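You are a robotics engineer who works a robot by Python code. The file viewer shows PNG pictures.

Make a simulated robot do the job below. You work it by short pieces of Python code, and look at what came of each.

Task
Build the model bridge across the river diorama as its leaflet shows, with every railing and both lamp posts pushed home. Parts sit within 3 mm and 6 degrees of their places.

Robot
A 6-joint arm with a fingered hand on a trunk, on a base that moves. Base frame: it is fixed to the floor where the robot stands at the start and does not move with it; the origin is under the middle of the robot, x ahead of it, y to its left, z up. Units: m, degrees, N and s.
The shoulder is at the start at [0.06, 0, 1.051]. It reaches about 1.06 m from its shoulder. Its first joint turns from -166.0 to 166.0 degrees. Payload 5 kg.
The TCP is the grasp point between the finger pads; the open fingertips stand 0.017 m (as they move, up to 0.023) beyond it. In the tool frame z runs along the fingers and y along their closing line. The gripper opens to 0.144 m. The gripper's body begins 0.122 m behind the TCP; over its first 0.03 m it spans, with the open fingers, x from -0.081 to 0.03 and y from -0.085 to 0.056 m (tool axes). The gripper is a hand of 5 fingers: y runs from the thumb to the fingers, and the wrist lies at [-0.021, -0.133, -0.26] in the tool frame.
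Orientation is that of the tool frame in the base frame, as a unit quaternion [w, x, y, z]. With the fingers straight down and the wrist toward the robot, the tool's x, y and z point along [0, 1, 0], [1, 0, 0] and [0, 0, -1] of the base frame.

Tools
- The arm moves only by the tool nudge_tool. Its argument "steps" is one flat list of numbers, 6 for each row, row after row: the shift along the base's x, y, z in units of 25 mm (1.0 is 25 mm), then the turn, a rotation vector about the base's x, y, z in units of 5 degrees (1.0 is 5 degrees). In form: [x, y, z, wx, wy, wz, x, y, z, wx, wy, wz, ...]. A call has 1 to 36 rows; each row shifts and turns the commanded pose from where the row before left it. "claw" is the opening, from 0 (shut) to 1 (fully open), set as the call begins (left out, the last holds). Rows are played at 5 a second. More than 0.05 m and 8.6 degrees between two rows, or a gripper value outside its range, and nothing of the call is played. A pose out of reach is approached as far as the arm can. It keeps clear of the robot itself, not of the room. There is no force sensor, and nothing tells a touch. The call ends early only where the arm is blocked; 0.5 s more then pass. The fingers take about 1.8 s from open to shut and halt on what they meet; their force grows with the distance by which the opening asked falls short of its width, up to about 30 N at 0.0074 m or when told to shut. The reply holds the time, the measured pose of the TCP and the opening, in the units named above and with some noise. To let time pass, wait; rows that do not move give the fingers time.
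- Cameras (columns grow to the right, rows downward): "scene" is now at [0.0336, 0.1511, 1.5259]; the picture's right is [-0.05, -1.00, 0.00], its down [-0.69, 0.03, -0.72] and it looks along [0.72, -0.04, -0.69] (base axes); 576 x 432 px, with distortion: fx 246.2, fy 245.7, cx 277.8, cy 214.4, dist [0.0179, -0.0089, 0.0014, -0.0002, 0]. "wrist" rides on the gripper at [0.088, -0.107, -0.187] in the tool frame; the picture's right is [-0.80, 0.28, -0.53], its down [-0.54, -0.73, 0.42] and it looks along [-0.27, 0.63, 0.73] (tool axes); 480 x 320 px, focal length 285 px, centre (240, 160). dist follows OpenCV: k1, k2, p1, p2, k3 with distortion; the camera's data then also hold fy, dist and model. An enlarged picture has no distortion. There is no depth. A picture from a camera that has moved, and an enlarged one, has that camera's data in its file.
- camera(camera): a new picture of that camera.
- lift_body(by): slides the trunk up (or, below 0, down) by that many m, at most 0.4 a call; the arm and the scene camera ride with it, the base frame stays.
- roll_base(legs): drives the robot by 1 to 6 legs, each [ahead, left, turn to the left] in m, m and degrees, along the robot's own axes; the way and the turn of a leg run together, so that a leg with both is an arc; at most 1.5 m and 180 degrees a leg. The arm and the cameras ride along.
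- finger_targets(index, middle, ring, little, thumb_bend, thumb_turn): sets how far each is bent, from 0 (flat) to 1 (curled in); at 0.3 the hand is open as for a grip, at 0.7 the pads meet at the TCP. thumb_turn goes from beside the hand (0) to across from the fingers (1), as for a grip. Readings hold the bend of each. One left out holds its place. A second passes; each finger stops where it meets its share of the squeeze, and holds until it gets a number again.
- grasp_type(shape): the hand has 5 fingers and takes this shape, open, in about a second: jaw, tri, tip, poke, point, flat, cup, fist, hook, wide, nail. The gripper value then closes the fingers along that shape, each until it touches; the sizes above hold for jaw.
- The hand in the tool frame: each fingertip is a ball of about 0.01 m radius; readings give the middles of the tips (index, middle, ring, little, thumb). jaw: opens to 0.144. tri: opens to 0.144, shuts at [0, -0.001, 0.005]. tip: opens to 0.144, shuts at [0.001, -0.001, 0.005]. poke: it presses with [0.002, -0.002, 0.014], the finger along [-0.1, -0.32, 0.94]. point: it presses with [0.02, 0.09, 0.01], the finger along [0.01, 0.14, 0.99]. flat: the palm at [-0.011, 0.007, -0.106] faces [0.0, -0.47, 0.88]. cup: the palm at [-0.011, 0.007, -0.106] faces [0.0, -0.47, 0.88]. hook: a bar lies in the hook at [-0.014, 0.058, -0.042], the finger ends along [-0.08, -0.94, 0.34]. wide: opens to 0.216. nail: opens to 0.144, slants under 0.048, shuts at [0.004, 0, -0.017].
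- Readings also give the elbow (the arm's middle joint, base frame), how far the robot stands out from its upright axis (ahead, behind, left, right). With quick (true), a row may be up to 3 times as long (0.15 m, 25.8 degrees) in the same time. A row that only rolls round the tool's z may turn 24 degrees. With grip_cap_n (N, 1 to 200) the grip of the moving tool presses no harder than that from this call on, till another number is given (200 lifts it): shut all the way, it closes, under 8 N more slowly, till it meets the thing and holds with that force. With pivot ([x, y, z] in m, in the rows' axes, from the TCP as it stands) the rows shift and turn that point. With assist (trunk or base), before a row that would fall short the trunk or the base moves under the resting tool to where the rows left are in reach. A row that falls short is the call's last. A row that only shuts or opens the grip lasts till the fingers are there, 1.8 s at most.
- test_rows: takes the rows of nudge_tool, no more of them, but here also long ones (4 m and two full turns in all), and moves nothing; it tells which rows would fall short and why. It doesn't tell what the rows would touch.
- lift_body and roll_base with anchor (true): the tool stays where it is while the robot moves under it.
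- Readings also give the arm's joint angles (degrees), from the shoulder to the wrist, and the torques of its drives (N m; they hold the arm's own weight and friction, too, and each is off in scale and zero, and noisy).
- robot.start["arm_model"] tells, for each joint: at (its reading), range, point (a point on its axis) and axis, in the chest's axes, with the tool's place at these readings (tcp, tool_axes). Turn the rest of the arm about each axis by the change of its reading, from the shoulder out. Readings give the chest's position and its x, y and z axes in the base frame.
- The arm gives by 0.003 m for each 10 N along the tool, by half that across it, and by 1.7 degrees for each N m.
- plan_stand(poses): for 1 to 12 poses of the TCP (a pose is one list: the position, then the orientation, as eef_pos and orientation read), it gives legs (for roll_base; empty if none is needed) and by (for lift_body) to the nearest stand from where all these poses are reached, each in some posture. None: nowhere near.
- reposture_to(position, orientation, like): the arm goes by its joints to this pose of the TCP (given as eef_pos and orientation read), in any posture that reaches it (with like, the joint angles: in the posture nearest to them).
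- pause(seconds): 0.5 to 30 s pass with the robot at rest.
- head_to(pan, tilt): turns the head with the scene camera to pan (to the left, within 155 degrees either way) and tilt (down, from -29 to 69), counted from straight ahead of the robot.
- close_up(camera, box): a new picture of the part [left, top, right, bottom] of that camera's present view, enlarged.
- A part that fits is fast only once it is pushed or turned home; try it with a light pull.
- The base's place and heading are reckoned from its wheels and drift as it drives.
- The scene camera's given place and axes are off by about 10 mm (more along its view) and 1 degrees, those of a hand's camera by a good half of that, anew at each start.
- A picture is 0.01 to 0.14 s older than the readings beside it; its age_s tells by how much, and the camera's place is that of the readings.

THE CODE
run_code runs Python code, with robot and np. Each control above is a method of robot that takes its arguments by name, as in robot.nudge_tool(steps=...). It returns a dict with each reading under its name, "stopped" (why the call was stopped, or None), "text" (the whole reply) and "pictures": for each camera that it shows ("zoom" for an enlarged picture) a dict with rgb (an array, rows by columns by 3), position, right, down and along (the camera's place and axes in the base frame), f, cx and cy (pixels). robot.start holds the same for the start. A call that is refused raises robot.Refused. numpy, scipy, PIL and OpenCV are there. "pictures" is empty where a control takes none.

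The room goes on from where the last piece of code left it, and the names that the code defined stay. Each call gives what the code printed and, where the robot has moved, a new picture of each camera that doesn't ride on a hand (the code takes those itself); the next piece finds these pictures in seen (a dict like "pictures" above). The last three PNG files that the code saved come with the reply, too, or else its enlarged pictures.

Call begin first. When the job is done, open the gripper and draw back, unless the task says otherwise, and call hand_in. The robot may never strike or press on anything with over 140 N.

Request:
begin()

```text
The code runs in /workdir/runs/start0.
t: 0.0
eef_pos: [0.4721, -0.2153, 1.0742]
orientation: [0.0, 0.707, 0.707, 0.001]
grip_width: 0.1437
shape: jaw
bend: [0.3, 0.3, 0.3, 0.3, 0.3, 0.97]
fingertips: [[0.0092, 0.0813, 0.0054], [-0.0165, 0.0819, 0.0052], [-0.0396, 0.0829, 0.0002], [-0.0605, 0.0799, -0.0262], [-0.0005, -0.083, 0.0031]]
joint angles: [40.5, -12.7, 0.0, 117.9, 15.5, 57.7, -71.0]
joint torques: [0.76, -19.57, 0.26, -15.64, 1.18, -0.88, 0.12]
elbow: [0.0314, 0.0259, 1.4059]
trunk travel left (down, up): [-0.46, 0.13]
robot x, y, heading: [-0.0025, -0.0002, 0.3]
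stands out: [0.58, 0.319, 0.319, 0.319]
chest position: [0.0003, -0.0006, 1.0513]
chest axes: [[1.0, 0.0, -0.0003], [0.0, 1.0, 0.0001], [0.0003, -0.0001, 1.0]]
head pan, tilt: [-2.9, 43.7]
at 0 s; pictures: scene
```

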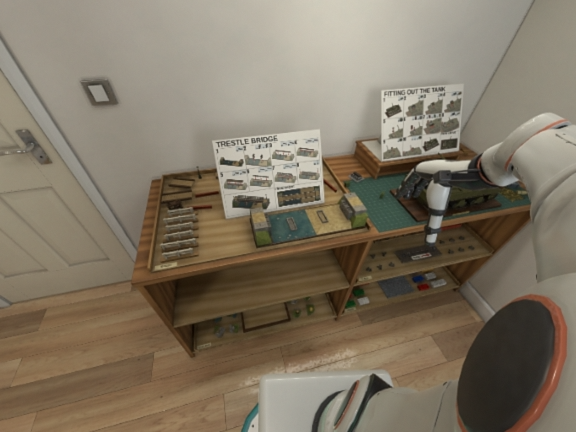

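```python
from PIL import Image
print(robot.start.keys())
print(robot.start['arm_model'])
def save(p,n):
    Image.fromarray(p['rgb']).save(n)
for i,b in enumerate([[205,125,335,222],[140,160,280,275],[235,180,375,255]]):
    r=robot.close_up(camera='scene',box=b)
    p=r['pictures']['zoom']; print(p['rgb'].shape, {k:v for k,v in p.items() if k!='rgb'})
    save(p,f'z{i}.png')
```

```text
dict_keys(['stopped', 'text', 't', 'eef_pos', 'orientation', 'grip_width', 'shape', 'bend', 'fingertips', 'joint angles', 'joint torques', 'elbow', 'trunk travel left (down, up)', 'robot x, y, heading', 'stands out', 'chest position', 'chest axes', 'head pan, tilt', 'pictures', 'arm_model'])
{'at': [40.47, -12.75, 0.0, 117.92, 15.51, 57.69, -70.95], 'range': [[-164.0, 164.0], [-84.0, 118.0], [0.0, 0.0], [2.0, 147.0], [-164.0, 164.0], [-164.0, 164.0], [-172.0, 172.0]], 'point': [[0.0597, 0.0001, -0.1714], [0.0597, 0.0001, 0.0003], [0.0418, 0.0153, 0.1038], [0.0292, 0.026, 0.3539], [0.1334, -0.0629, 0.3574], [0.3383, -0.2377, 0.2844], [0.3804, -0.2377, 0.2285]], 'axis': [[0.0003, -0.0001, -1.0], [0.6491, 0.7607, 0.0002], [0.0, 0.0, 0.0], [0.6491, 0.7607, 0.0002], [0.7343, -0.6265, -0.2614], [0.9549, 0.282, 0.0929], [0.6017, -0.0006, -0.7987]], 'slides': [False, False, False, False, False, False, False], 'tcp': [0.4716, -0.2166, 0.0242], 'tool_axes': [[0.0006, 1.0, -0.0003], [1.0, -0.0006, -0.0001], [-0.0001, -0.0003, -1.0]]}
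(435, 576, 3) {'position': array([0.0336, 0.1511, 1.5259]), 'right': array([-0.0498, -0.9988,  0.    ]), 'down': array([-0.6908,  0.0345, -0.7222]), 'along': array([ 0.7213, -0.0359, -0.6917]), 'f': 1092.3, 'cx': 322.3, 'cy': 399.3, 'age_s': 0.048}
(435, 576, 3) {'position': array([0.0336, 0.1511, 1.5259]), 'right': array([-0.0498, -0.9988,  0.    ]), 'down': array([-0.6908,  0.0345, -0.7222]), 'along': array([ 0.7213, -0.0359, -0.6917]), 'f': 931.0, 'cx': 542.9, 'cy': 205.9, 'age_s': 0.048}
(435, 576, 3) {'position': array([0.0336, 0.1511, 1.5259]), 'right': array([-0.0498, -0.9988,  0.    ]), 'down': array([-0.6908,  0.0345, -0.7222]), 'along': array([ 0.7213, -0.0359, -0.6917]), 'f': 1014.6, 'cx': 176.1, 'cy': 204.9, 'age_s': 0.048}
at 0 s; pictures: z0.png, z1.png, z2.png
```

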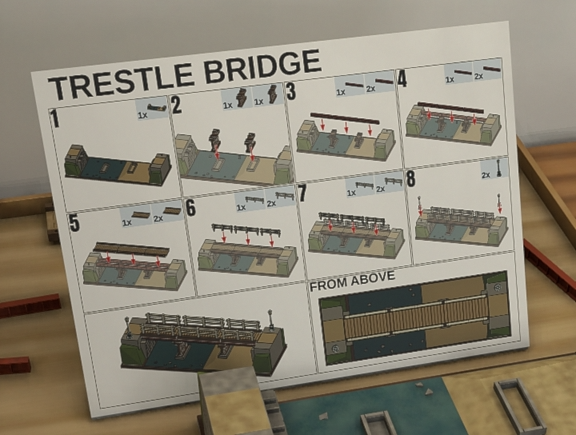

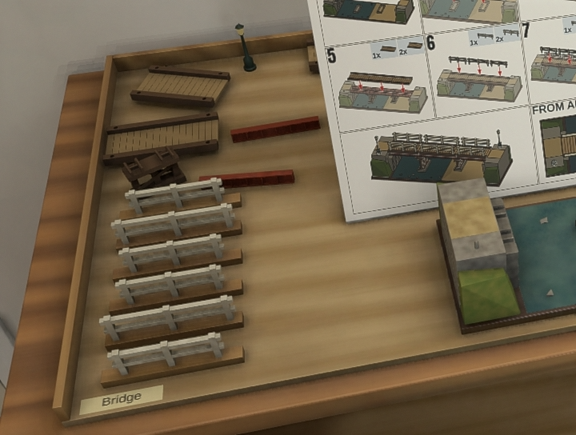

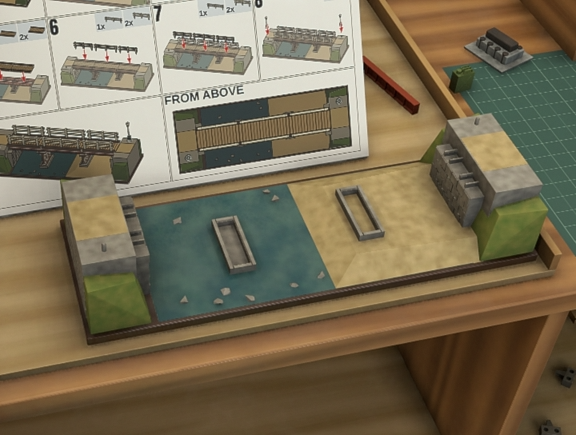

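```python
def zoom(b,n,cam='scene',up=2):
    r=robot.close_up(camera=cam,box=b)
    p=r['pictures']['zoom']
    im=Image.fromarray(p['rgb'])
    if up!=1: im=im.resize((int(im.width*up),int(im.height*up)),Image.LANCZOS)
    im.save(n)
    return p
zoom([212,138,276,186],'z0.png');zoom([262,132,326,180],'z1.png');zoom([215,165,335,222],'z2.png');
```

```text
at 0 s; pictures: z0.png, z1.png, z2.png
```

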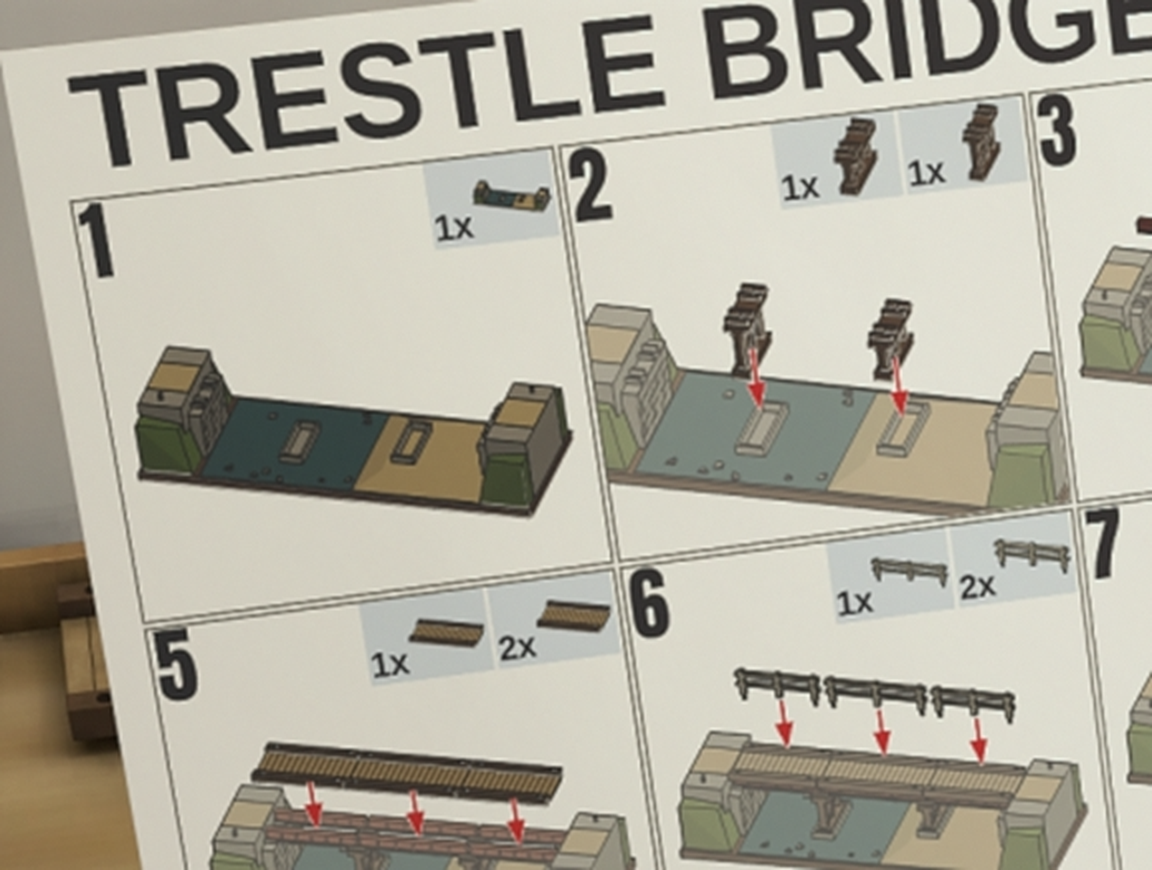

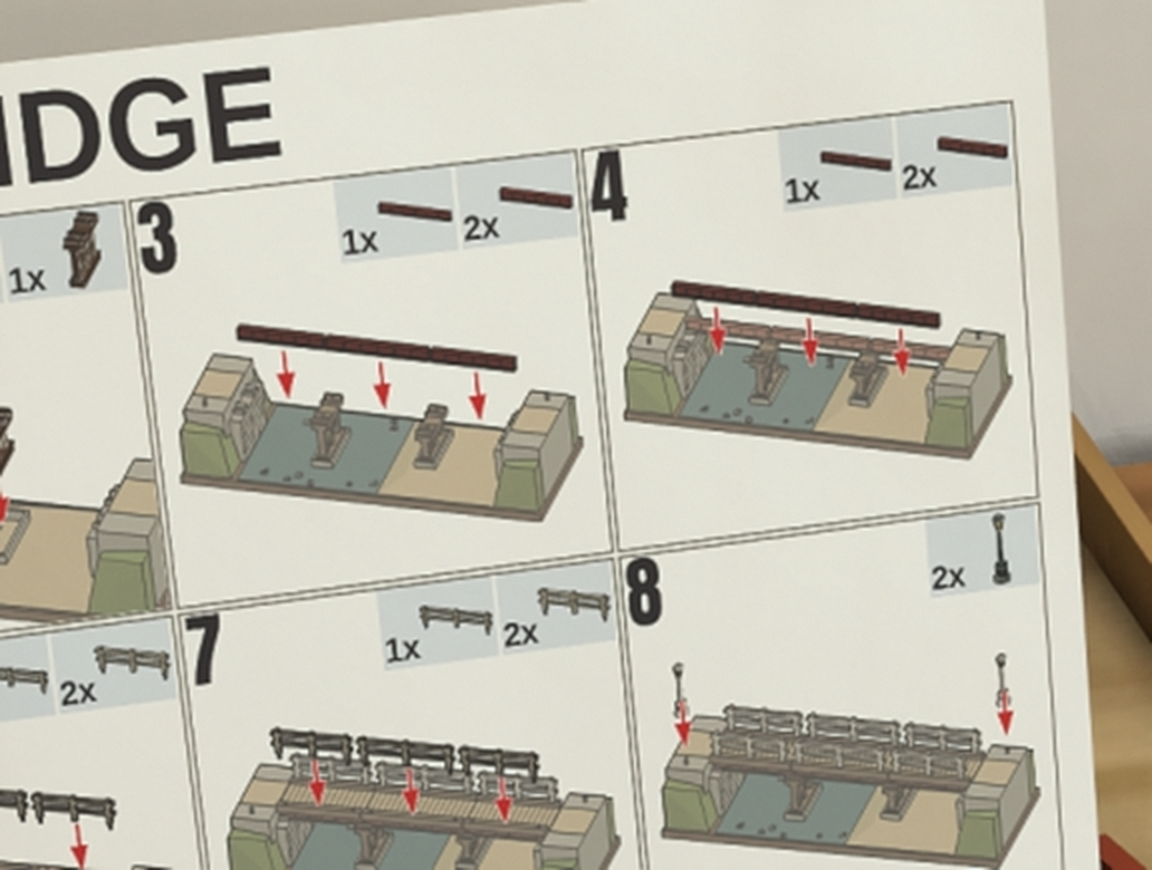

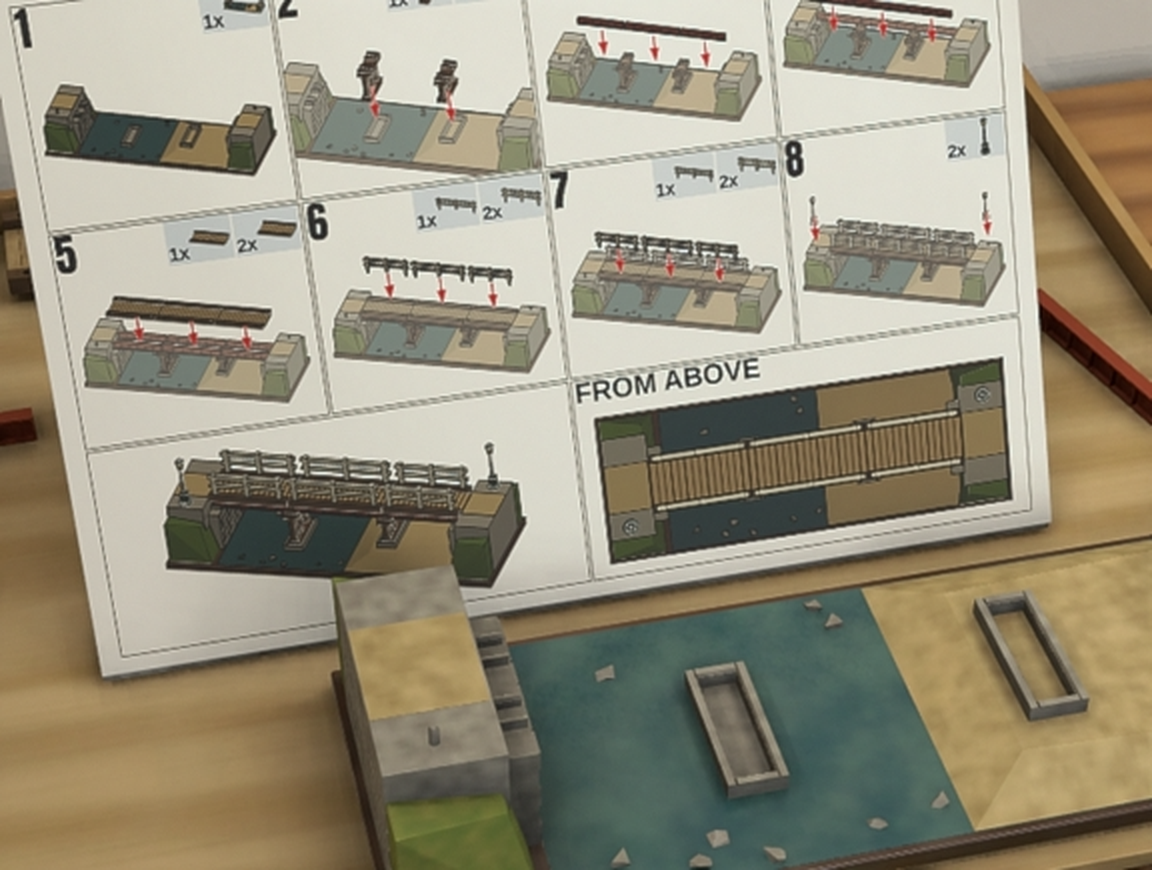

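```python
import cv2, pickle, time
from scipy.spatial.transform import Rotation as Rot
r=robot.camera(camera='wrist'); p=r['pictures']['wrist']; print({k:v for k,v in p.items() if k!='rgb'}); print(r['text'])
Image.fromarray(p['rgb']).resize((960,640),Image.LANCZOS).save('w.png')
s0=robot.camera(camera='scene')['pictures']['scene']; print({k:v for k,v in s0.items() if k!='rgb'})
Image.fromarray(s0['rgb']).resize((1152,864),Image.LANCZOS).save('s.png')
```

```text
{'position': array([ 0.3657, -0.1297,  1.2624]), 'right': array([ 0.2843, -0.7958,  0.5346]), 'down': array([-0.727 , -0.5425, -0.4209]), 'along': array([ 0.625 , -0.269 , -0.7329]), 'f': 284.9, 'cx': 240.0, 'cy': 160.0, 'age_s': 0.047}
taken
{'position': array([0.0336, 0.1511, 1.5259]), 'right': array([-0.0498, -0.9988,  0.    ]), 'down': array([-0.6908,  0.0345, -0.7222]), 'along': array([ 0.7213, -0.0359, -0.6917]), 'f': 246.2, 'cx': 277.8, 'cy': 214.4, 'fy': 245.7, 'dist': array([ 0.0179, -0.0089,  0.0014, -0.0002,  0.    ]), 'model': 'radial', 'age_s': 0.048}
at 0 s; pictures: w.png, s.png
```

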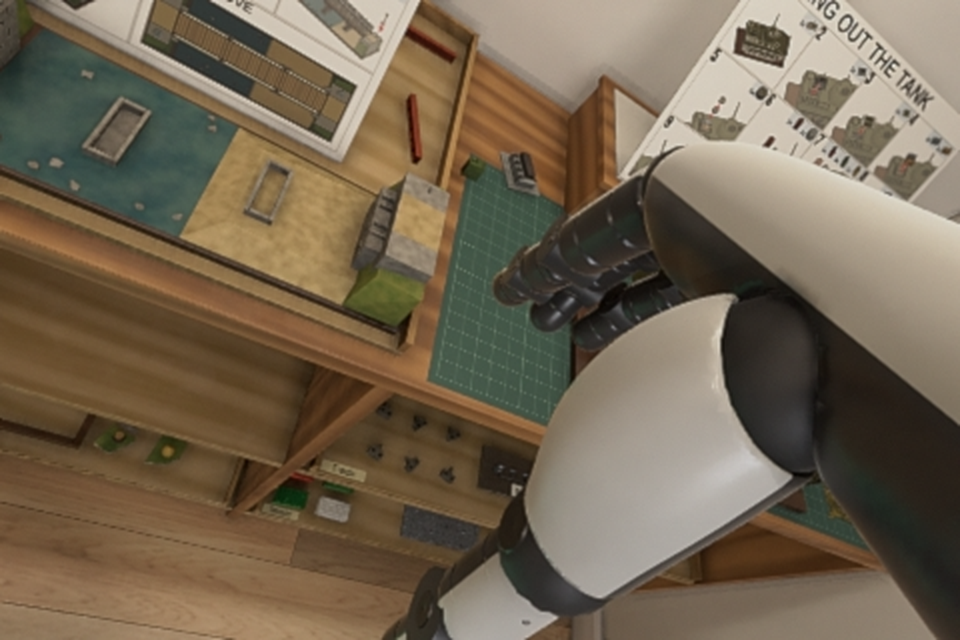

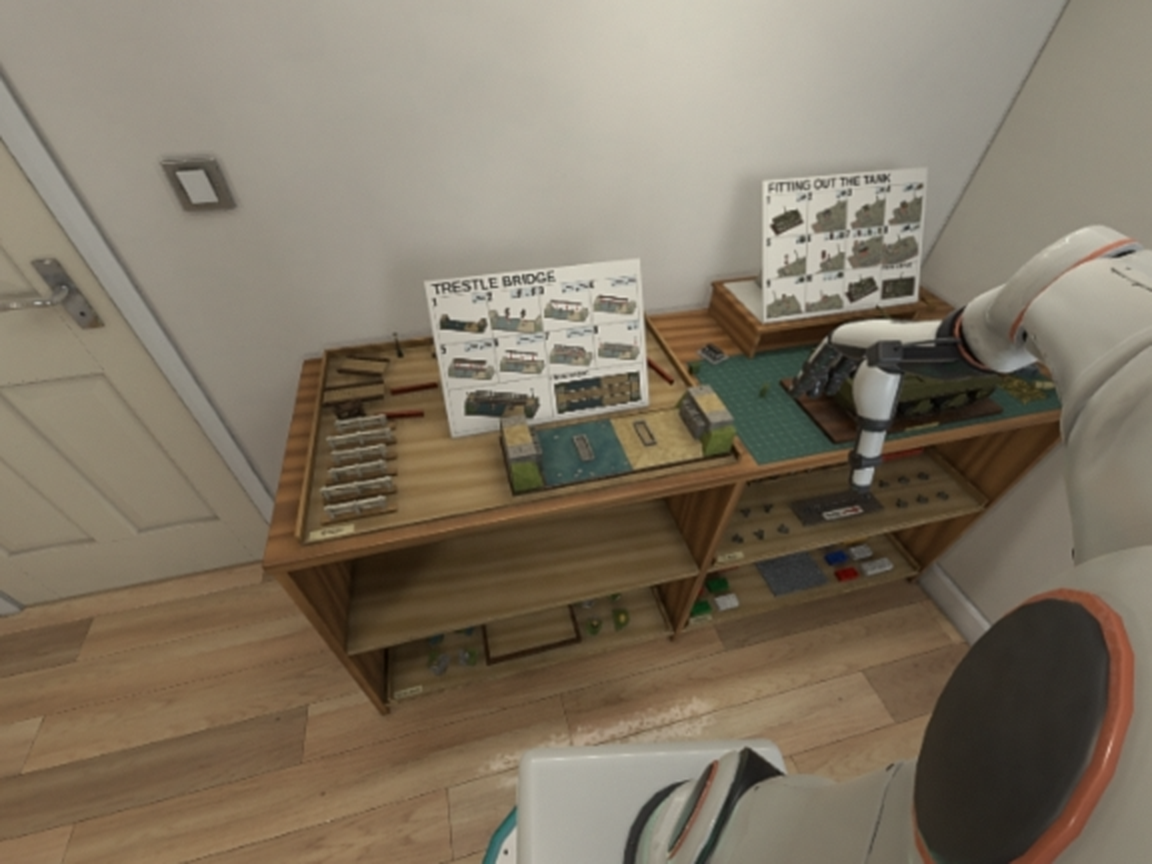

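```python
np.set_printoptions(precision=4,suppress=True,linewidth=160)
def Rc(p): return np.stack([p['right'],p['down'],p['along']],1)
def ray(p,uv):
    uv=np.array(uv,float)
    fy=p.get('fy',p['f'])
    if 'dist' in p:
        K=np.array([[p['f'],0,p['cx']],[0,fy,p['cy']],[0,0,1]])
        xy=cv2.undistortPoints(uv.reshape(1,1,2),K,np.array(p['dist'])).ravel()
    else: xy=np.array([(uv[0]-p['cx'])/p['f'],(uv[1]-p['cy'])/fy])
    d=Rc(p)@np.array([xy[0],xy[1],1]); return np.array(p['position']),d/np.linalg.norm(d)
def proj(p,X):
    X=np.atleast_2d(np.array(X,float)); c=(X-p['position'])@Rc(p)
    fy=p.get('fy',p['f'])
    K=np.array([[p['f'],0,p['cx']],[0,fy,p['cy']],[0,0,1]])
    uv,_=cv2.projectPoints(c,np.zeros(3),np.zeros(3),K,np.array(p.get('dist',np.zeros(5))))
    return uv.reshape(-1,2)
def onz(p,uv,z):
    o,d=ray(p,uv); return o+d*(z-o[2])/d[2]
def tri(obs):
    A=np.zeros((3,3));b=np.zeros(3);rs=[ray(p,uv) for p,uv in obs]
    for o,d in rs:
        M=np.eye(3)-np.outer(d,d);A+=M;b+=M@o
    X=np.linalg.solve(A,b)
    return X,[round(float(np.linalg.norm(np.cross(X-o,d)))*1000,1) for o,d in rs]
w0=p
print(tri([(s0,(645/2,432/2)),(w0,(135,95.5))]))
print(tri([(s0,(583/2,448/2)),(w0,(117/2,65))]))
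print(tri([(s0,(761/2,464/2)),(w0,(429/2,380/2))]))
print(tri([(s0,(649/2,405/2)),(w0,(340/2,161/2))]))
```

```text
(array([ 0.7023, -0.0567,  0.8606]), [5.6, 5.6])
(array([0.6845, 0.0639, 0.8393]), [6.5, 6.5])
(array([ 0.6274, -0.2576,  0.849 ]), [0.4, 0.4])
(array([ 0.7995, -0.0844,  0.8432]), [6.0, 6.0])
at 0 s; pictures: none, as the robot has not moved
```

```python
for n,uv in dict(FL=(264,568),FR=(1062,412),BL=(305,360),trayFL=(303,543),trayFR=(741,460),trayBL=(326,358),trayBR=(648,322),dioFL=(513,494),dioFR=(734,453),leafL=(452,437),leafR=(649,405),rail1=(357,514),lamp=(400,355)).items():
    print(n,onz(s0,(uv[0]/2,uv[1]/2),0.835))
print(onz(s0,(385/2,712/2),0))
```

```text
FL [0.4636 0.5845 0.835 ]
FR [ 0.7543 -0.944   0.835 ]
BL [1.0197 0.6955 0.835 ]
trayFL [0.5064 0.5387 0.835 ]
trayFR [ 0.6511 -0.2321  0.835 ]
trayBL [1.0255 0.6485 0.835 ]
trayBR [ 1.1474 -0.147   0.835 ]
dioFL [0.5899 0.1994 0.835 ]
dioFR [ 0.6698 -0.2246  0.835 ]
leafL [0.7408 0.3225 0.835 ]
leafR [ 0.8178 -0.0877  0.835 ]
rail1 [0.5602 0.4654 0.835 ]
lamp [1.0294 0.4756 0.835 ]
[0.5088 0.603  0.    ]
at 0 s; pictures: none, as the robot has not moved
```

```python
print(r.keys())
for i in range(4):
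    r=robot.pause(seconds=0.5); print(r['eef_pos'],r['orientation'],r['robot x, y, heading'],r['chest position'])
print(r['text'])
r=robot.lift_body(by=0.12); print(r['text'])
```

```text
dict_keys(['stopped', 'text', 'taken', 'pictures'])
[0.4721, -0.2153, 1.0741] [-0.001, 0.707, 0.707, 0.0] [-0.0025, -0.0002, 0.3] [0.0003, -0.0006, 1.0513]
[0.4721, -0.2153, 1.0742] [0.0, 0.707, 0.707, 0.001] [-0.0025, -0.0002, 0.3] [0.0003, -0.0006, 1.0513]
[0.4721, -0.2153, 1.0742] [0.0, 0.707, 0.707, 0.001] [-0.0025, -0.0002, 0.3] [0.0003, -0.0006, 1.0513]
[0.4721, -0.2153, 1.0742] [0.0, 0.707, 0.707, 0.001] [-0.0025, -0.0002, 0.3] [0.0003, -0.0006, 1.0513]
t: 2.0
eef_pos: [0.4721, -0.2153, 1.0742]
orientation: [0.0, 0.707, 0.707, 0.001]
grip_width: 0.1437
shape: jaw
bend: [0.3, 0.3, 0.3, 0.3, 0.3, 0.97]
fingertips: [[0.0092, 0.0813, 0.0054], [-0.0165, 0.0819, 0.0052], [-0.0396, 0.0829, 0.0002], [-0.0605, 0.0799, -0.0262], [-0.0005, -0.083, 0.0031]]
joint angles: [40.5, -12.7, 0.0, 117.9, 15.5, 57.7, -71.0]
joint torques: [0.52, -20.25, 0.37, -16.11, 1.17, -0.75, 0.03]
elbow: [0.0314, 0.0259, 1.4059]
trunk travel left (down, up): [-0.46, 0.13]
robot x, y, heading: [-0.0025, -0.0002, 0.3]
stands out: [0.58, 0.319, 0.319, 0.319]
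chest position: [0.0003, -0.0006, 1.0513]
chest axes: [[1.0, 0.0, -0.0003], [0.0, 1.0, 0.0001], [0.0003, -0.0001, 1.0]]
head pan, tilt: [-2.9, 43.7]
t: 4.1
eef_pos: [0.4714, -0.2172, 1.1933]
orientation: [-0.001, 0.707, 0.707, 0.0]
grip_width: 0.1437
shape: jaw
bend: [0.3, 0.3, 0.3, 0.3, 0.3, 0.97]
fingertips: [[0.0092, 0.0813, 0.0054], [-0.0165, 0.0819, 0.0052], [-0.0396, 0.0829, 0.0002], [-0.0605, 0.0799, -0.0262], [-0.0005, -0.083, 0.0031]]
joint angles: [40.5, -12.7, 0.0, 117.9, 15.5, 57.7, -71.0]
joint torques: [0.15, -20.2, 1.29, -16.39, 1.12, -0.66, 0.06]
elbow: [0.0298, 0.024, 1.5234]
trunk travel left (down, up): [-0.58, 0.01]
robot x, y, heading: [-0.0025, -0.0002, 0.3]
stands out: [0.58, 0.319, 0.319, 0.319]
chest position: [0.0012, 0.0009, 1.1707]
chest axes: [[1.0, 0.0, -0.0003], [0.0, 1.0, 0.0001], [0.0003, -0.0001, 1.0]]
head pan, tilt: [-2.9, 43.7]
at 4 s; pictures: scene
```

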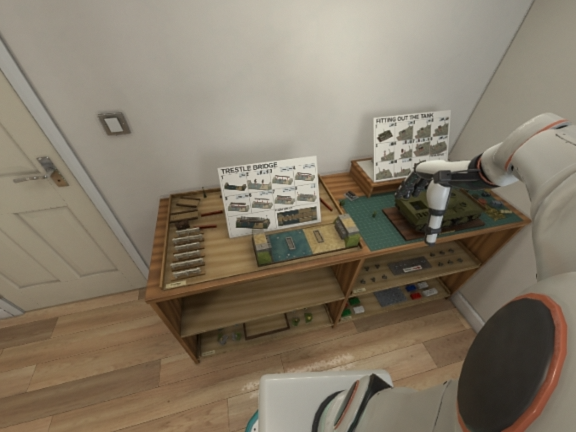

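```python
s1=seen['scene']
r=robot.roll_base(legs=[[0,0,10.5],[0.15,0,0]]); print(r['text'])
r=robot.head_to(pan=0,tilt=52); print(r['text'][-200:]); print({k:v for k,v in r['pictures']['scene'].items() if k!='rgb'})
```

```text
t: 6.5
eef_pos: [0.6545, -0.0993, 1.1944]
orientation: [0.0, 0.64, 0.769, -0.001]
grip_width: 0.1439
shape: jaw
bend: [0.3, 0.3, 0.3, 0.3, 0.3, 0.97]
fingertips: [[0.0092, 0.0813, 0.0054], [-0.0165, 0.0819, 0.0052], [-0.0396, 0.0829, 0.0002], [-0.0603, 0.0798, -0.027], [-0.0005, -0.083, 0.0031]]
joint angles: [40.4, -12.8, 0.0, 117.8, 15.4, 57.8, -70.9]
joint torques: [-0.41, -19.83, 0.44, -16.34, 1.08, -0.8, 0.08]
elbow: [0.1742, 0.058, 1.5241]
trunk travel left (down, up): [-0.58, 0.01]
robot x, y, heading: [0.1512, 0.0272, 10.6]
stands out: [0.58, 0.319, 0.319, 0.319]
chest position: [0.15, 0.0274, 1.1714]
chest axes: [[0.9831, 0.1831, -0.0005], [-0.1831, 0.9831, 0.0001], [0.0005, 0.0, 1.0]]
head pan, tilt: [-2.9, 43.7]
0.6]
stands out: [0.58, 0.319, 0.319, 0.319]
chest position: [0.1499, 0.0274, 1.1714]
chest axes: [[0.9831, 0.1831, -0.0003], [-0.1831, 0.9831, 0.0001], [0.0003, 0.0, 1.0]]
head pan, tilt: [0.1, 52.0]
Traceback (most recent call last):
  File "code7", line 4, in <module>
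    r=robot.head_to(pan=0,tilt=52); print(r['text'][-200:]); print({k:v for k,v in r['pictures']['scene'].items() if k!='rgb'})
                                                                                   ~~~~~~~~~~~~~^^^^^^^^^
KeyError: 'scene'
at 8 s; pictures: scene
```

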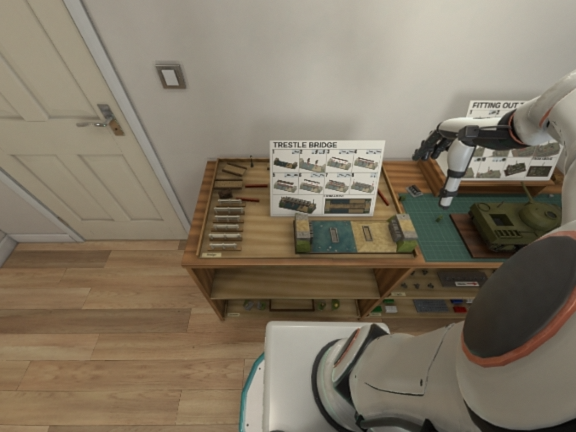

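```python
TH=np.radians(10.7)
RW=Rot.from_euler('z',TH).as_matrix()   # work -> base
def toW(p):
    q=dict(p)
    for k in ('position','right','down','along'): q[k]=RW.T@np.array(p[k])
    return q
S={}
def upd(r):
    if 'eef_pos' in r:
        q=r['orientation']; S['R']=RW.T@Rot.from_quat([q[1],q[2],q[3],q[0]]).as_matrix(); S['p']=RW.T@np.array(r['eef_pos']); S['r']=r
    return r
def state(): return upd(robot.pause(seconds=0.5))
def cam(c='scene'):
    p=toW(robot.camera(camera=c)['pictures'][c]); p['tp']=S['p'].copy(); p['tR']=S['R'].copy(); return p
def zoom(b,c='scene'):
    p=toW(robot.close_up(camera=c,box=[float(x) for x in b])['pictures']['zoom']); p['tp']=S['p'].copy(); p['tR']=S['R'].copy(); return p
def show(p,n,up=2):
    im=Image.fromarray(p['rgb'] if isinstance(p,dict) else p)
    if up!=1: im=im.resize((int(im.width*up),int(im.height*up)),Image.LANCZOS)
    im.save(n)
state()
s0=toW(s0); s1=toW(s1); w0=toW(w0)
s2=cam(); print({k:v for k,v in s2.items() if k!='rgb'})
show(s2,'s.png')
z=zoom([195,135,315,225]); show(z,'z0.png')
z=zoom([285,175,425,265]); show(z,'z1.png')
print(tri([(s0,(425/2,281/2)),(s1,(217,166)),(s2,(269.5,141))]))
print(tri([(s0,(640/2,259/2)),(s1,(317,156)),(s2,(386,140))]))
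print(tri([(s0,(452/2,437/2)),(s1,(229,238)),(s2,(270,216))]))
print(tri([(s0,(649/2,405/2)),(s1,(322,223)),(s2,(374,217))]))
```

```text
{'position': array([0.1779, 0.1547, 1.6324]), 'right': array([-0.0015, -1.    , -0.0001]), 'down': array([-0.7888,  0.0013, -0.6147]), 'along': array([ 0.6147, -0.0008, -0.7887]), 'f': 246.2, 'cx': 277.8, 'cy': 214.4, 'fy': 245.7, 'dist': array([ 0.0179, -0.0089,  0.0014, -0.0002,  0.    ]), 'model': 'radial', 'age_s': 0.036, 'tp': array([ 0.6245, -0.2191,  1.1946]), 'tR': array([[ 0.0041,  1.    , -0.0015],
       [ 1.    , -0.0042, -0.0013],
       [-0.0013, -0.0015, -1.    ]])}
(array([0.9315, 0.1803, 1.1012]), [3.8, 6.9, 5.1])
(array([ 0.9557, -0.249 ,  1.0822]), [1.2, 2.0, 2.6])
(array([0.8012, 0.1835, 0.8221]), [3.4, 0.6, 2.7])
(array([ 0.7834, -0.2377,  0.8362]), [2.1, 3.7, 1.7])
at 8 s; pictures: scene, s.png, z0.png, z1.png
```

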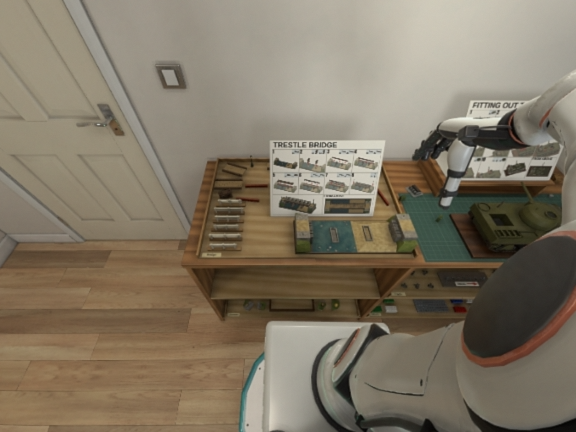

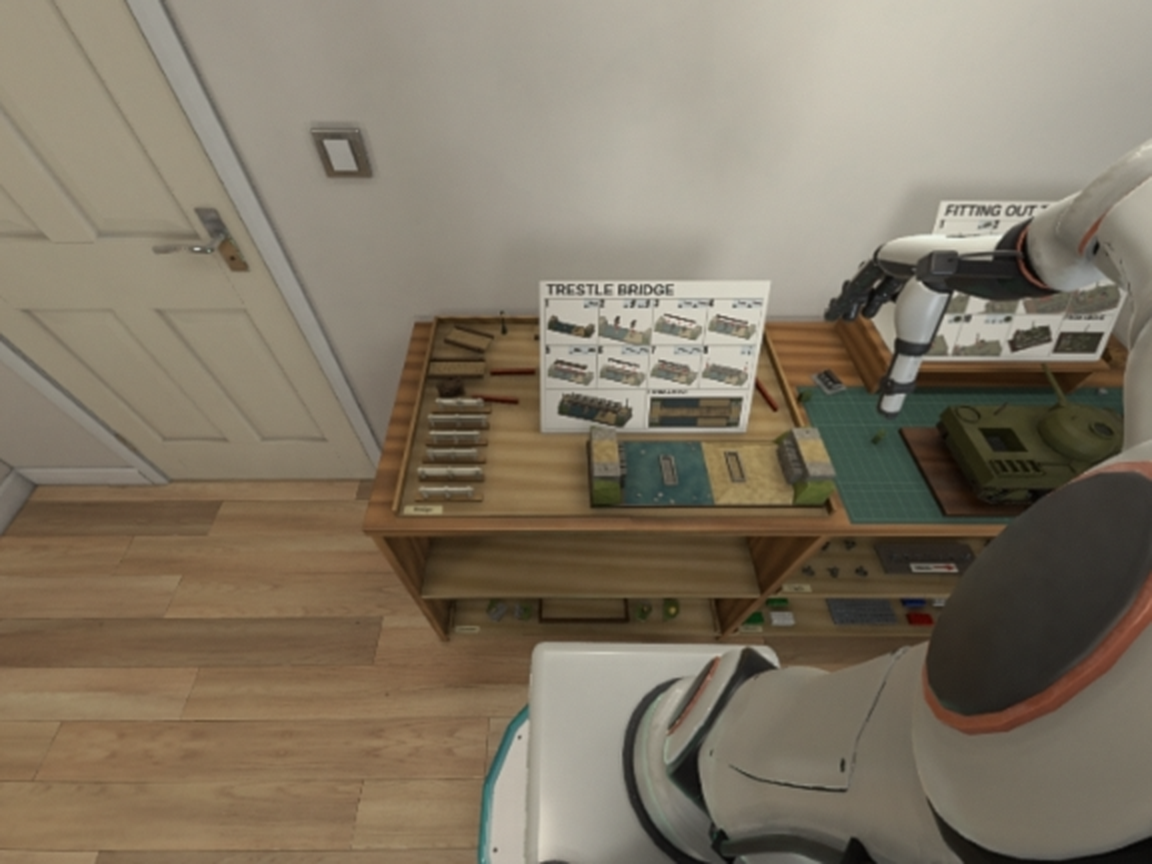

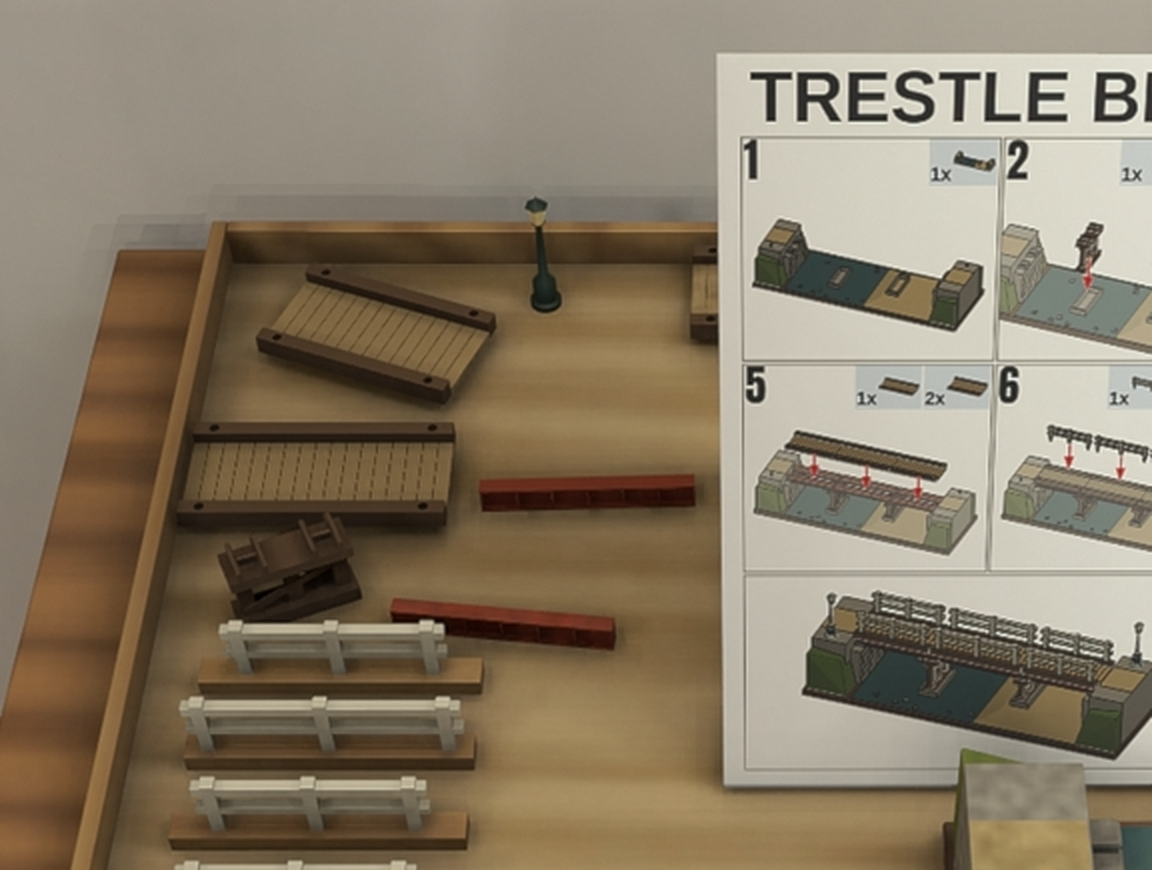

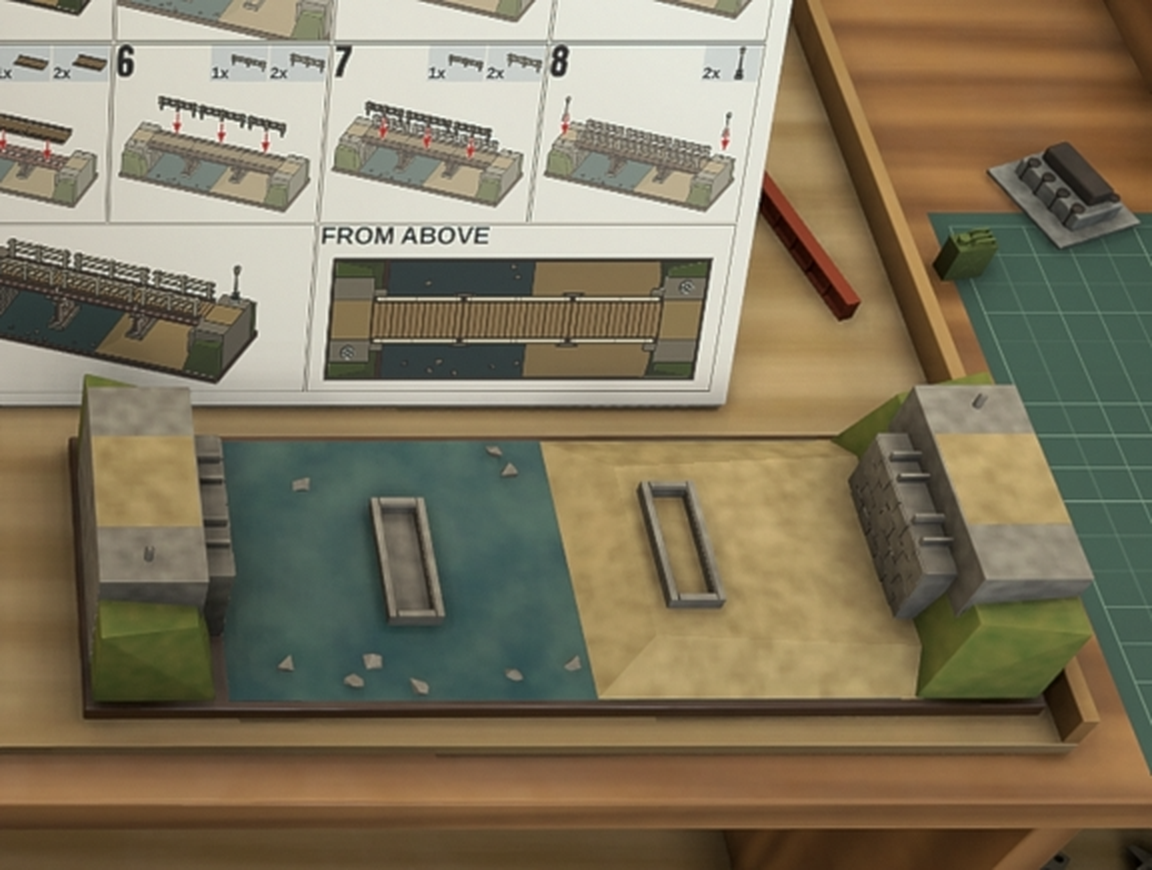

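```python
from scipy.optimize import least_squares
AM=robot.start['arm_model']
JI=[0,1,3,4,5,6]
def fk(q):
    R=np.eye(3);t=np.zeros(3);pts=[]
    for i in JI:
        a=np.array(AM['axis'][i]);a=a/np.linalg.norm(a);P=np.array(AM['point'][i])
        pts.append(R@P+t)
        Ri=Rot.from_rotvec(a*np.radians(q[i]-AM['at'][i])).as_matrix()
        t=R@(P-Ri@P)+t;R=R@Ri
    return R@np.array(AM['tcp'])+t, R@np.array(AM['tool_axes']).T, np.array(pts)
def chest():
    r=S['r'];return RW.T@np.array(r['chest position']),RW.T@np.array(r['chest axes']).T
def fkW(q,ch=None):
    c,Rch=ch or chest();p,R,pts=fk(q);return Rch@p+c,Rch@R,pts@Rch.T+c
LO=np.array([AM['range'][i][0] for i in JI]);HI=np.array([AM['range'][i][1] for i in JI])
def ik(p,R,q0=None,ch=None):
    q0=np.array(S['r']['joint angles'] if q0 is None else q0,float)
    def f(x):
        q=q0.copy();q[JI]=x;pp,RR,_=fkW(q,ch)
        return np.r_[(pp-p)*1000,Rot.from_matrix(RR@R.T).as_rotvec()*200]
    s=least_squares(f,np.clip(q0[JI],LO+.01,HI-.01),bounds=(LO,HI),max_nfev=60)
    q=q0.copy();q[JI]=s.x;return q,np.linalg.norm(s.fun)
R0=np.array([[0,1,0],[1,0,0],[0,0,-1.]])
def ori(yaw=0,pitch=0,roll=0):
    # yaw about world z; pitch about tool x ; roll about tool y
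    return Rot.from_euler('z',yaw,degrees=True).as_matrix()@R0@Rot.from_euler('x',pitch,degrees=True).as_matrix()@Rot.from_euler('y',roll,degrees=True).as_matrix()
def rows(p0,R0_,p1,R1,step=0.02,astep=6):
    d=RW@(np.array(p1)-p0);w=RW@Rot.from_matrix(R1@R0_.T).as_rotvec()
    n=int(max(1,np.ceil(np.linalg.norm(d)/step),np.ceil(np.degrees(np.linalg.norm(w))/astep)))
    return [list(d/n/0.025)+list(np.degrees(w)/n/5)]*n
def err(p,R): return (np.array(p)-S['p'])*1000,np.degrees(Rot.from_matrix(R@S['R'].T).as_rotvec())
def play(rs,**kw):
    for i in range(0,len(rs),36):
        r=upd(robot.nudge_tool(steps=[float(x) for row in rs[i:i+36] for x in row],**kw))
        if r['stopped']: print('STOPPED',r['stopped']);return r
    return r
def move(p,R=None,step=0.02,astep=6,v=True,**kw):
    R=S['R'] if R is None else R
    r=play(rows(S['p'],S['R'],p,R,step,astep),**kw)
    if v: e=err(p,R);print('at',S['p'],'err',e[0].round(1),e[1].round(1),'w',r['grip_width'],'q',r['joint angles'])
    return r
def test(p,R):
    rs=rows(S['p'],S['R'],p,R,0.045,8)
    print(robot.test_rows(steps=[float(x) for row in rs[:36] for x in row])['text'])
print(fkW(S['r']['joint angles']),S['p'])
r=move([0.62,0.0,1.25],ori(0)); print(r['text'])
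```

```text
(array([ 0.6237, -0.2184,  1.1967]), array([[ 0.002 ,  1.    ,  0.0001],
       [ 1.    , -0.002 , -0.0012],
       [-0.0012,  0.0001, -1.    ]]), array([[ 0.212 , -0.001 ,  1.    ],
       [ 0.2121, -0.001 ,  1.1717],
       [ 0.1815,  0.0252,  1.5253],
       [ 0.2856, -0.0639,  1.5291],
       [ 0.4904, -0.2391,  1.4568],
       [ 0.5325, -0.2392,  1.401 ]])) [ 0.6245 -0.2191  1.1946]
at [0.6186 0.0004 1.2506] err [ 1.4 -0.4 -0.6] [ 0.1 -0.1 -0.2] w 0.1439 q [3.9, -29.2, 0.0, 122.9, -12.1, 57.7, -20.9]
t: 10.9
eef_pos: [0.6078, 0.1153, 1.2506]
orientation: [0.0, 0.637, 0.771, -0.001]
grip_width: 0.1439
shape: jaw
bend: [0.3, 0.3, 0.3, 0.3, 0.3, 0.97]
fingertips: [[0.0092, 0.0813, 0.0054], [-0.0165, 0.0819, 0.0052], [-0.0396, 0.0829, 0.0002], [-0.0603, 0.0798, -0.027], [-0.0005, -0.083, 0.0031]]
joint angles: [3.9, -29.2, 0.0, 122.9, -12.1, 57.7, -20.9]
joint torques: [0.37, -11.72, 0.7, -16.9, 0.06, -2.47, 0.21]
elbow: [0.0723, 0.0211, 1.5014]
joints allow a turn about the tool's z of: [140.0, -110.0]
trunk travel left (down, up): [-0.58, 0.01]
robot x, y, heading: [0.1513, 0.0272, 10.5]
stands out: [0.574, 0.319, 0.319, 0.319]
chest position: [0.1496, 0.0279, 1.1714]
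chest axes: [[0.9831, 0.1831, -0.0001], [-0.1831, 0.9831, -0.0004], [0.0, 0.0004, 1.0]]
head pan, tilt: [0.1, 52.1]
at 11 s; pictures: scene
```

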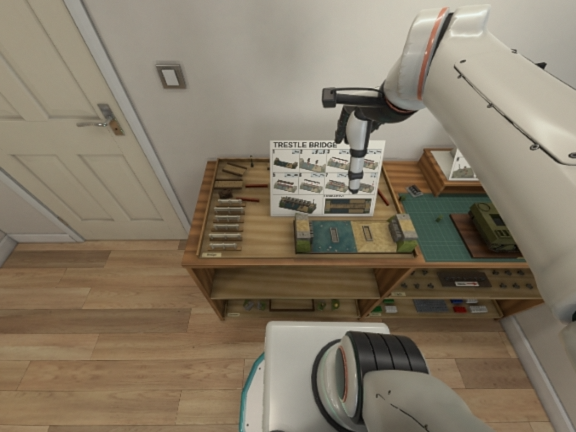

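```python
r=upd(robot.roll_base(legs=[[0.04,0.2,0]])); print(r['text'])
CAMP=np.array([0.088,-0.107,-0.187]); CAMA=np.array([-0.27,0.63,0.73])
for p_,o in [([1.0,0.05,1.2],(0,0,0)),([1.0,0.15,1.2],(0,20,0)),([1.0,0.15,1.2],(0,-20,0)),([1.0,0.15,1.2],(-30,20,0)),([0.95,0.15,1.2],(-60,20,0)),([0.95,0.15,1.2],(-60,30,0)),([0.98,0.15,1.2],(-60,0,0))]:
    R=ori(*o);q,e=ik(np.array(p_),R);print(p_,o,q.round(0),round(e,1),'cam',R@CAMP+p_,R@CAMA)
```

```text
t: 12.8
eef_pos: [0.6102, 0.3211, 1.2498]
orientation: [0.0, 0.637, 0.771, 0.001]
grip_width: 0.1439
shape: jaw
bend: [0.3, 0.3, 0.3, 0.3, 0.3, 0.97]
fingertips: [[0.0092, 0.0813, 0.0054], [-0.0165, 0.0819, 0.0052], [-0.0396, 0.0829, 0.0002], [-0.0603, 0.0798, -0.027], [-0.0005, -0.083, 0.0031]]
joint angles: [4.2, -29.2, 0.0, 123.0, -11.7, 57.7, -21.3]
joint torques: [0.23, -11.25, 1.07, -16.6, 0.03, -2.54, 0.03]
elbow: [0.076, 0.2295, 1.4992]
trunk travel left (down, up): [-0.58, 0.01]
robot x, y, heading: [0.1527, 0.2282, 10.4]
stands out: [0.574, 0.319, 0.319, 0.319]
chest position: [0.1531, 0.2342, 1.1707]
chest axes: [[0.9831, 0.1833, -0.0001], [-0.1833, 0.9831, -0.0005], [0.0, 0.0005, 1.0]]
head pan, tilt: [0.1, 52.1]
[1.0, 0.05, 1.2] (0, 0, 0) [ 16.  33.   0.  61.  -4.  60. -36.] 0.0 cam [0.893 0.138 1.387] [ 0.63 -0.27 -0.73]
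[1.0, 0.15, 1.2] (0, 20, 0) [  6.  59.   0.  12. -34. 110. -41.] 8.0 cam [0.9634 0.238  1.4123] [ 0.3423 -0.27   -0.9014]
[1.0, 0.15, 1.2] (0, -20, 0) [  8.  16.   0.  93.  22.  18. -34.] 0.0 cam [0.8355 0.238  1.3391] [ 0.8417 -0.27   -0.4705]
[1.0, 0.15, 1.2] (-30, 20, 0) [  4.  59.   0.  12. -44. 113. -13.] 4.0 cam [1.0123 0.2445 1.4123] [ 0.1615 -0.405  -0.9014]
[0.95, 0.15, 1.2] (-60, 20, 0) [  3.  39.   0.  46. -46. 103.  25.] 0.0 cam [1.0079 0.2257 1.4123] [-0.0627 -0.4315 -0.9014]
[0.95, 0.15, 1.2] (-60, 30, 0) [  6.  50.   0.  28. -47. 121.  11.] 0.0 cam [1.0266 0.1933 1.4154] [-0.1435 -0.2914 -0.9472]
[0.98, 0.15, 1.2] (-60, 0, 0) [ -5.  34.   0.  58. -60.  87.  46.] 0.0 cam [1.0027 0.2867 1.387 ] [ 0.0812 -0.6806 -0.73  ]
at 13 s; pictures: scene
```

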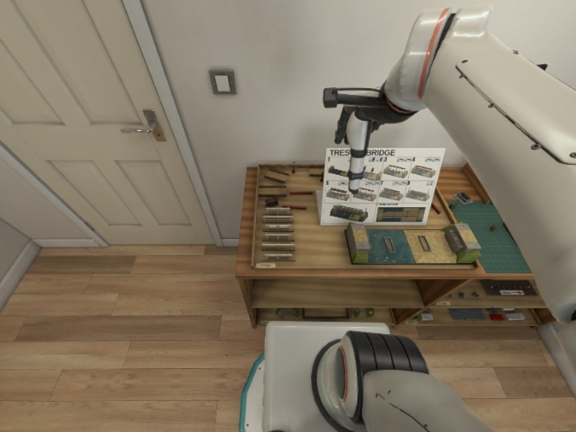

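```python
r=move([0.95,0.25,1.19],ori(-65,5,0))
w1=cam('wrist'); show(w1,'w.png',2.4)
s3=cam(); z=zoom([240,150,350,232]); show(z,'z0.png')
```

```text
at [0.95   0.248  1.1924] err [ 0.   2.  -2.4] [-0.  -0.1 -0.1] w 0.1439 q [-12.6, 34.6, 0.0, 57.5, -61.4, 97.8, 50.6]
at 17 s; pictures: scene, w.png, z0.png
```

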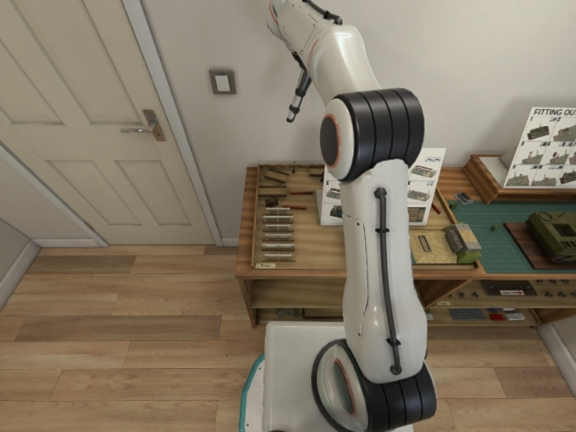

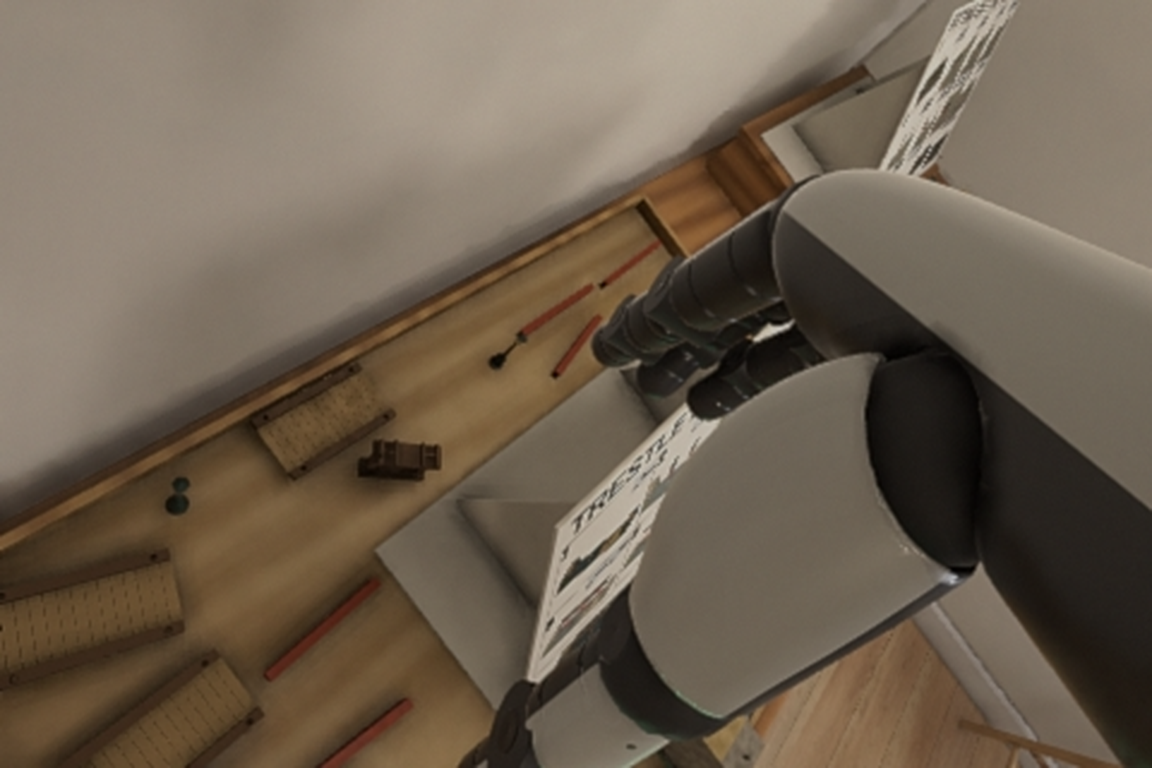

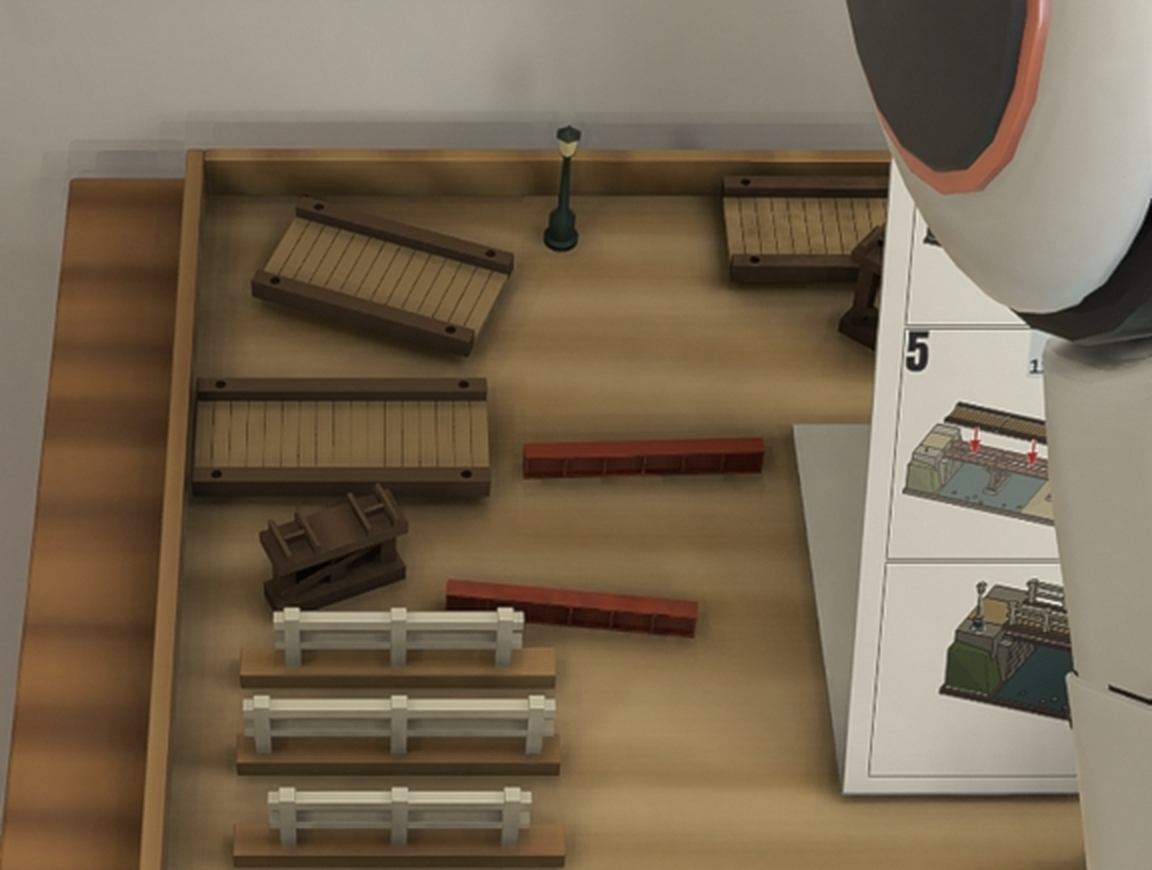

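```python
z1=zoom([90,120,230,250],'wrist'); show(z1,'z0.png')
z2=zoom([190,70,310,180],'wrist'); show(z2,'z1.png')
for n,uv in dict(plateBL=(376,550),plateBR=(612,368),trayBR=(640,205),lamp2=(496,362),trest=(392,465),deck=(322,420),g1=(556,311),g2=(578,347),g3=(630,265),lamp1=(177,505),g4=(322,628),rib=(457,498)).items():
    print(n,onz(w1,(uv[0]/2.4,uv[1]/2.4),0.832))
print(tri([(w1,(177/2.4,505/2.4)),(z,(561/2,243/2))]))
print(tri([(w1,(376/2.4,550/2.4)),(z,(793/2,425/2))]))
print(tri([(w1,(556/2.4,524/2.4)),(s2,(269.5,141))]))
```

```text
plateBL [0.9748 0.1905 0.832 ]
plateBR [ 0.9803 -0.1276  0.832 ]
trayBR [ 1.126  -0.3275  0.832 ]
lamp2 [ 1.0523 -0.0085  0.832 ]
trest [1.0243 0.1386 0.832 ]
deck [1.0868 0.1648 0.832 ]
g1 [ 1.0651 -0.1098  0.832 ]
g2 [ 1.0199 -0.1056  0.832 ]
g3 [ 1.0669 -0.247   0.832 ]
lamp1 [1.0849 0.2851 0.832 ]
g4 [0.9524 0.2553 0.832 ]
rib [0.969  0.1081 0.832 ]
(array([1.0837, 0.2839, 0.8404]), [2.4, 2.4])
(array([0.9751, 0.1897, 0.8367]), [2.2, 2.2])
(array([0.94  , 0.1875, 1.0871]), [4.5, 4.5])
at 17 s; pictures: z0.png, z1.png
```

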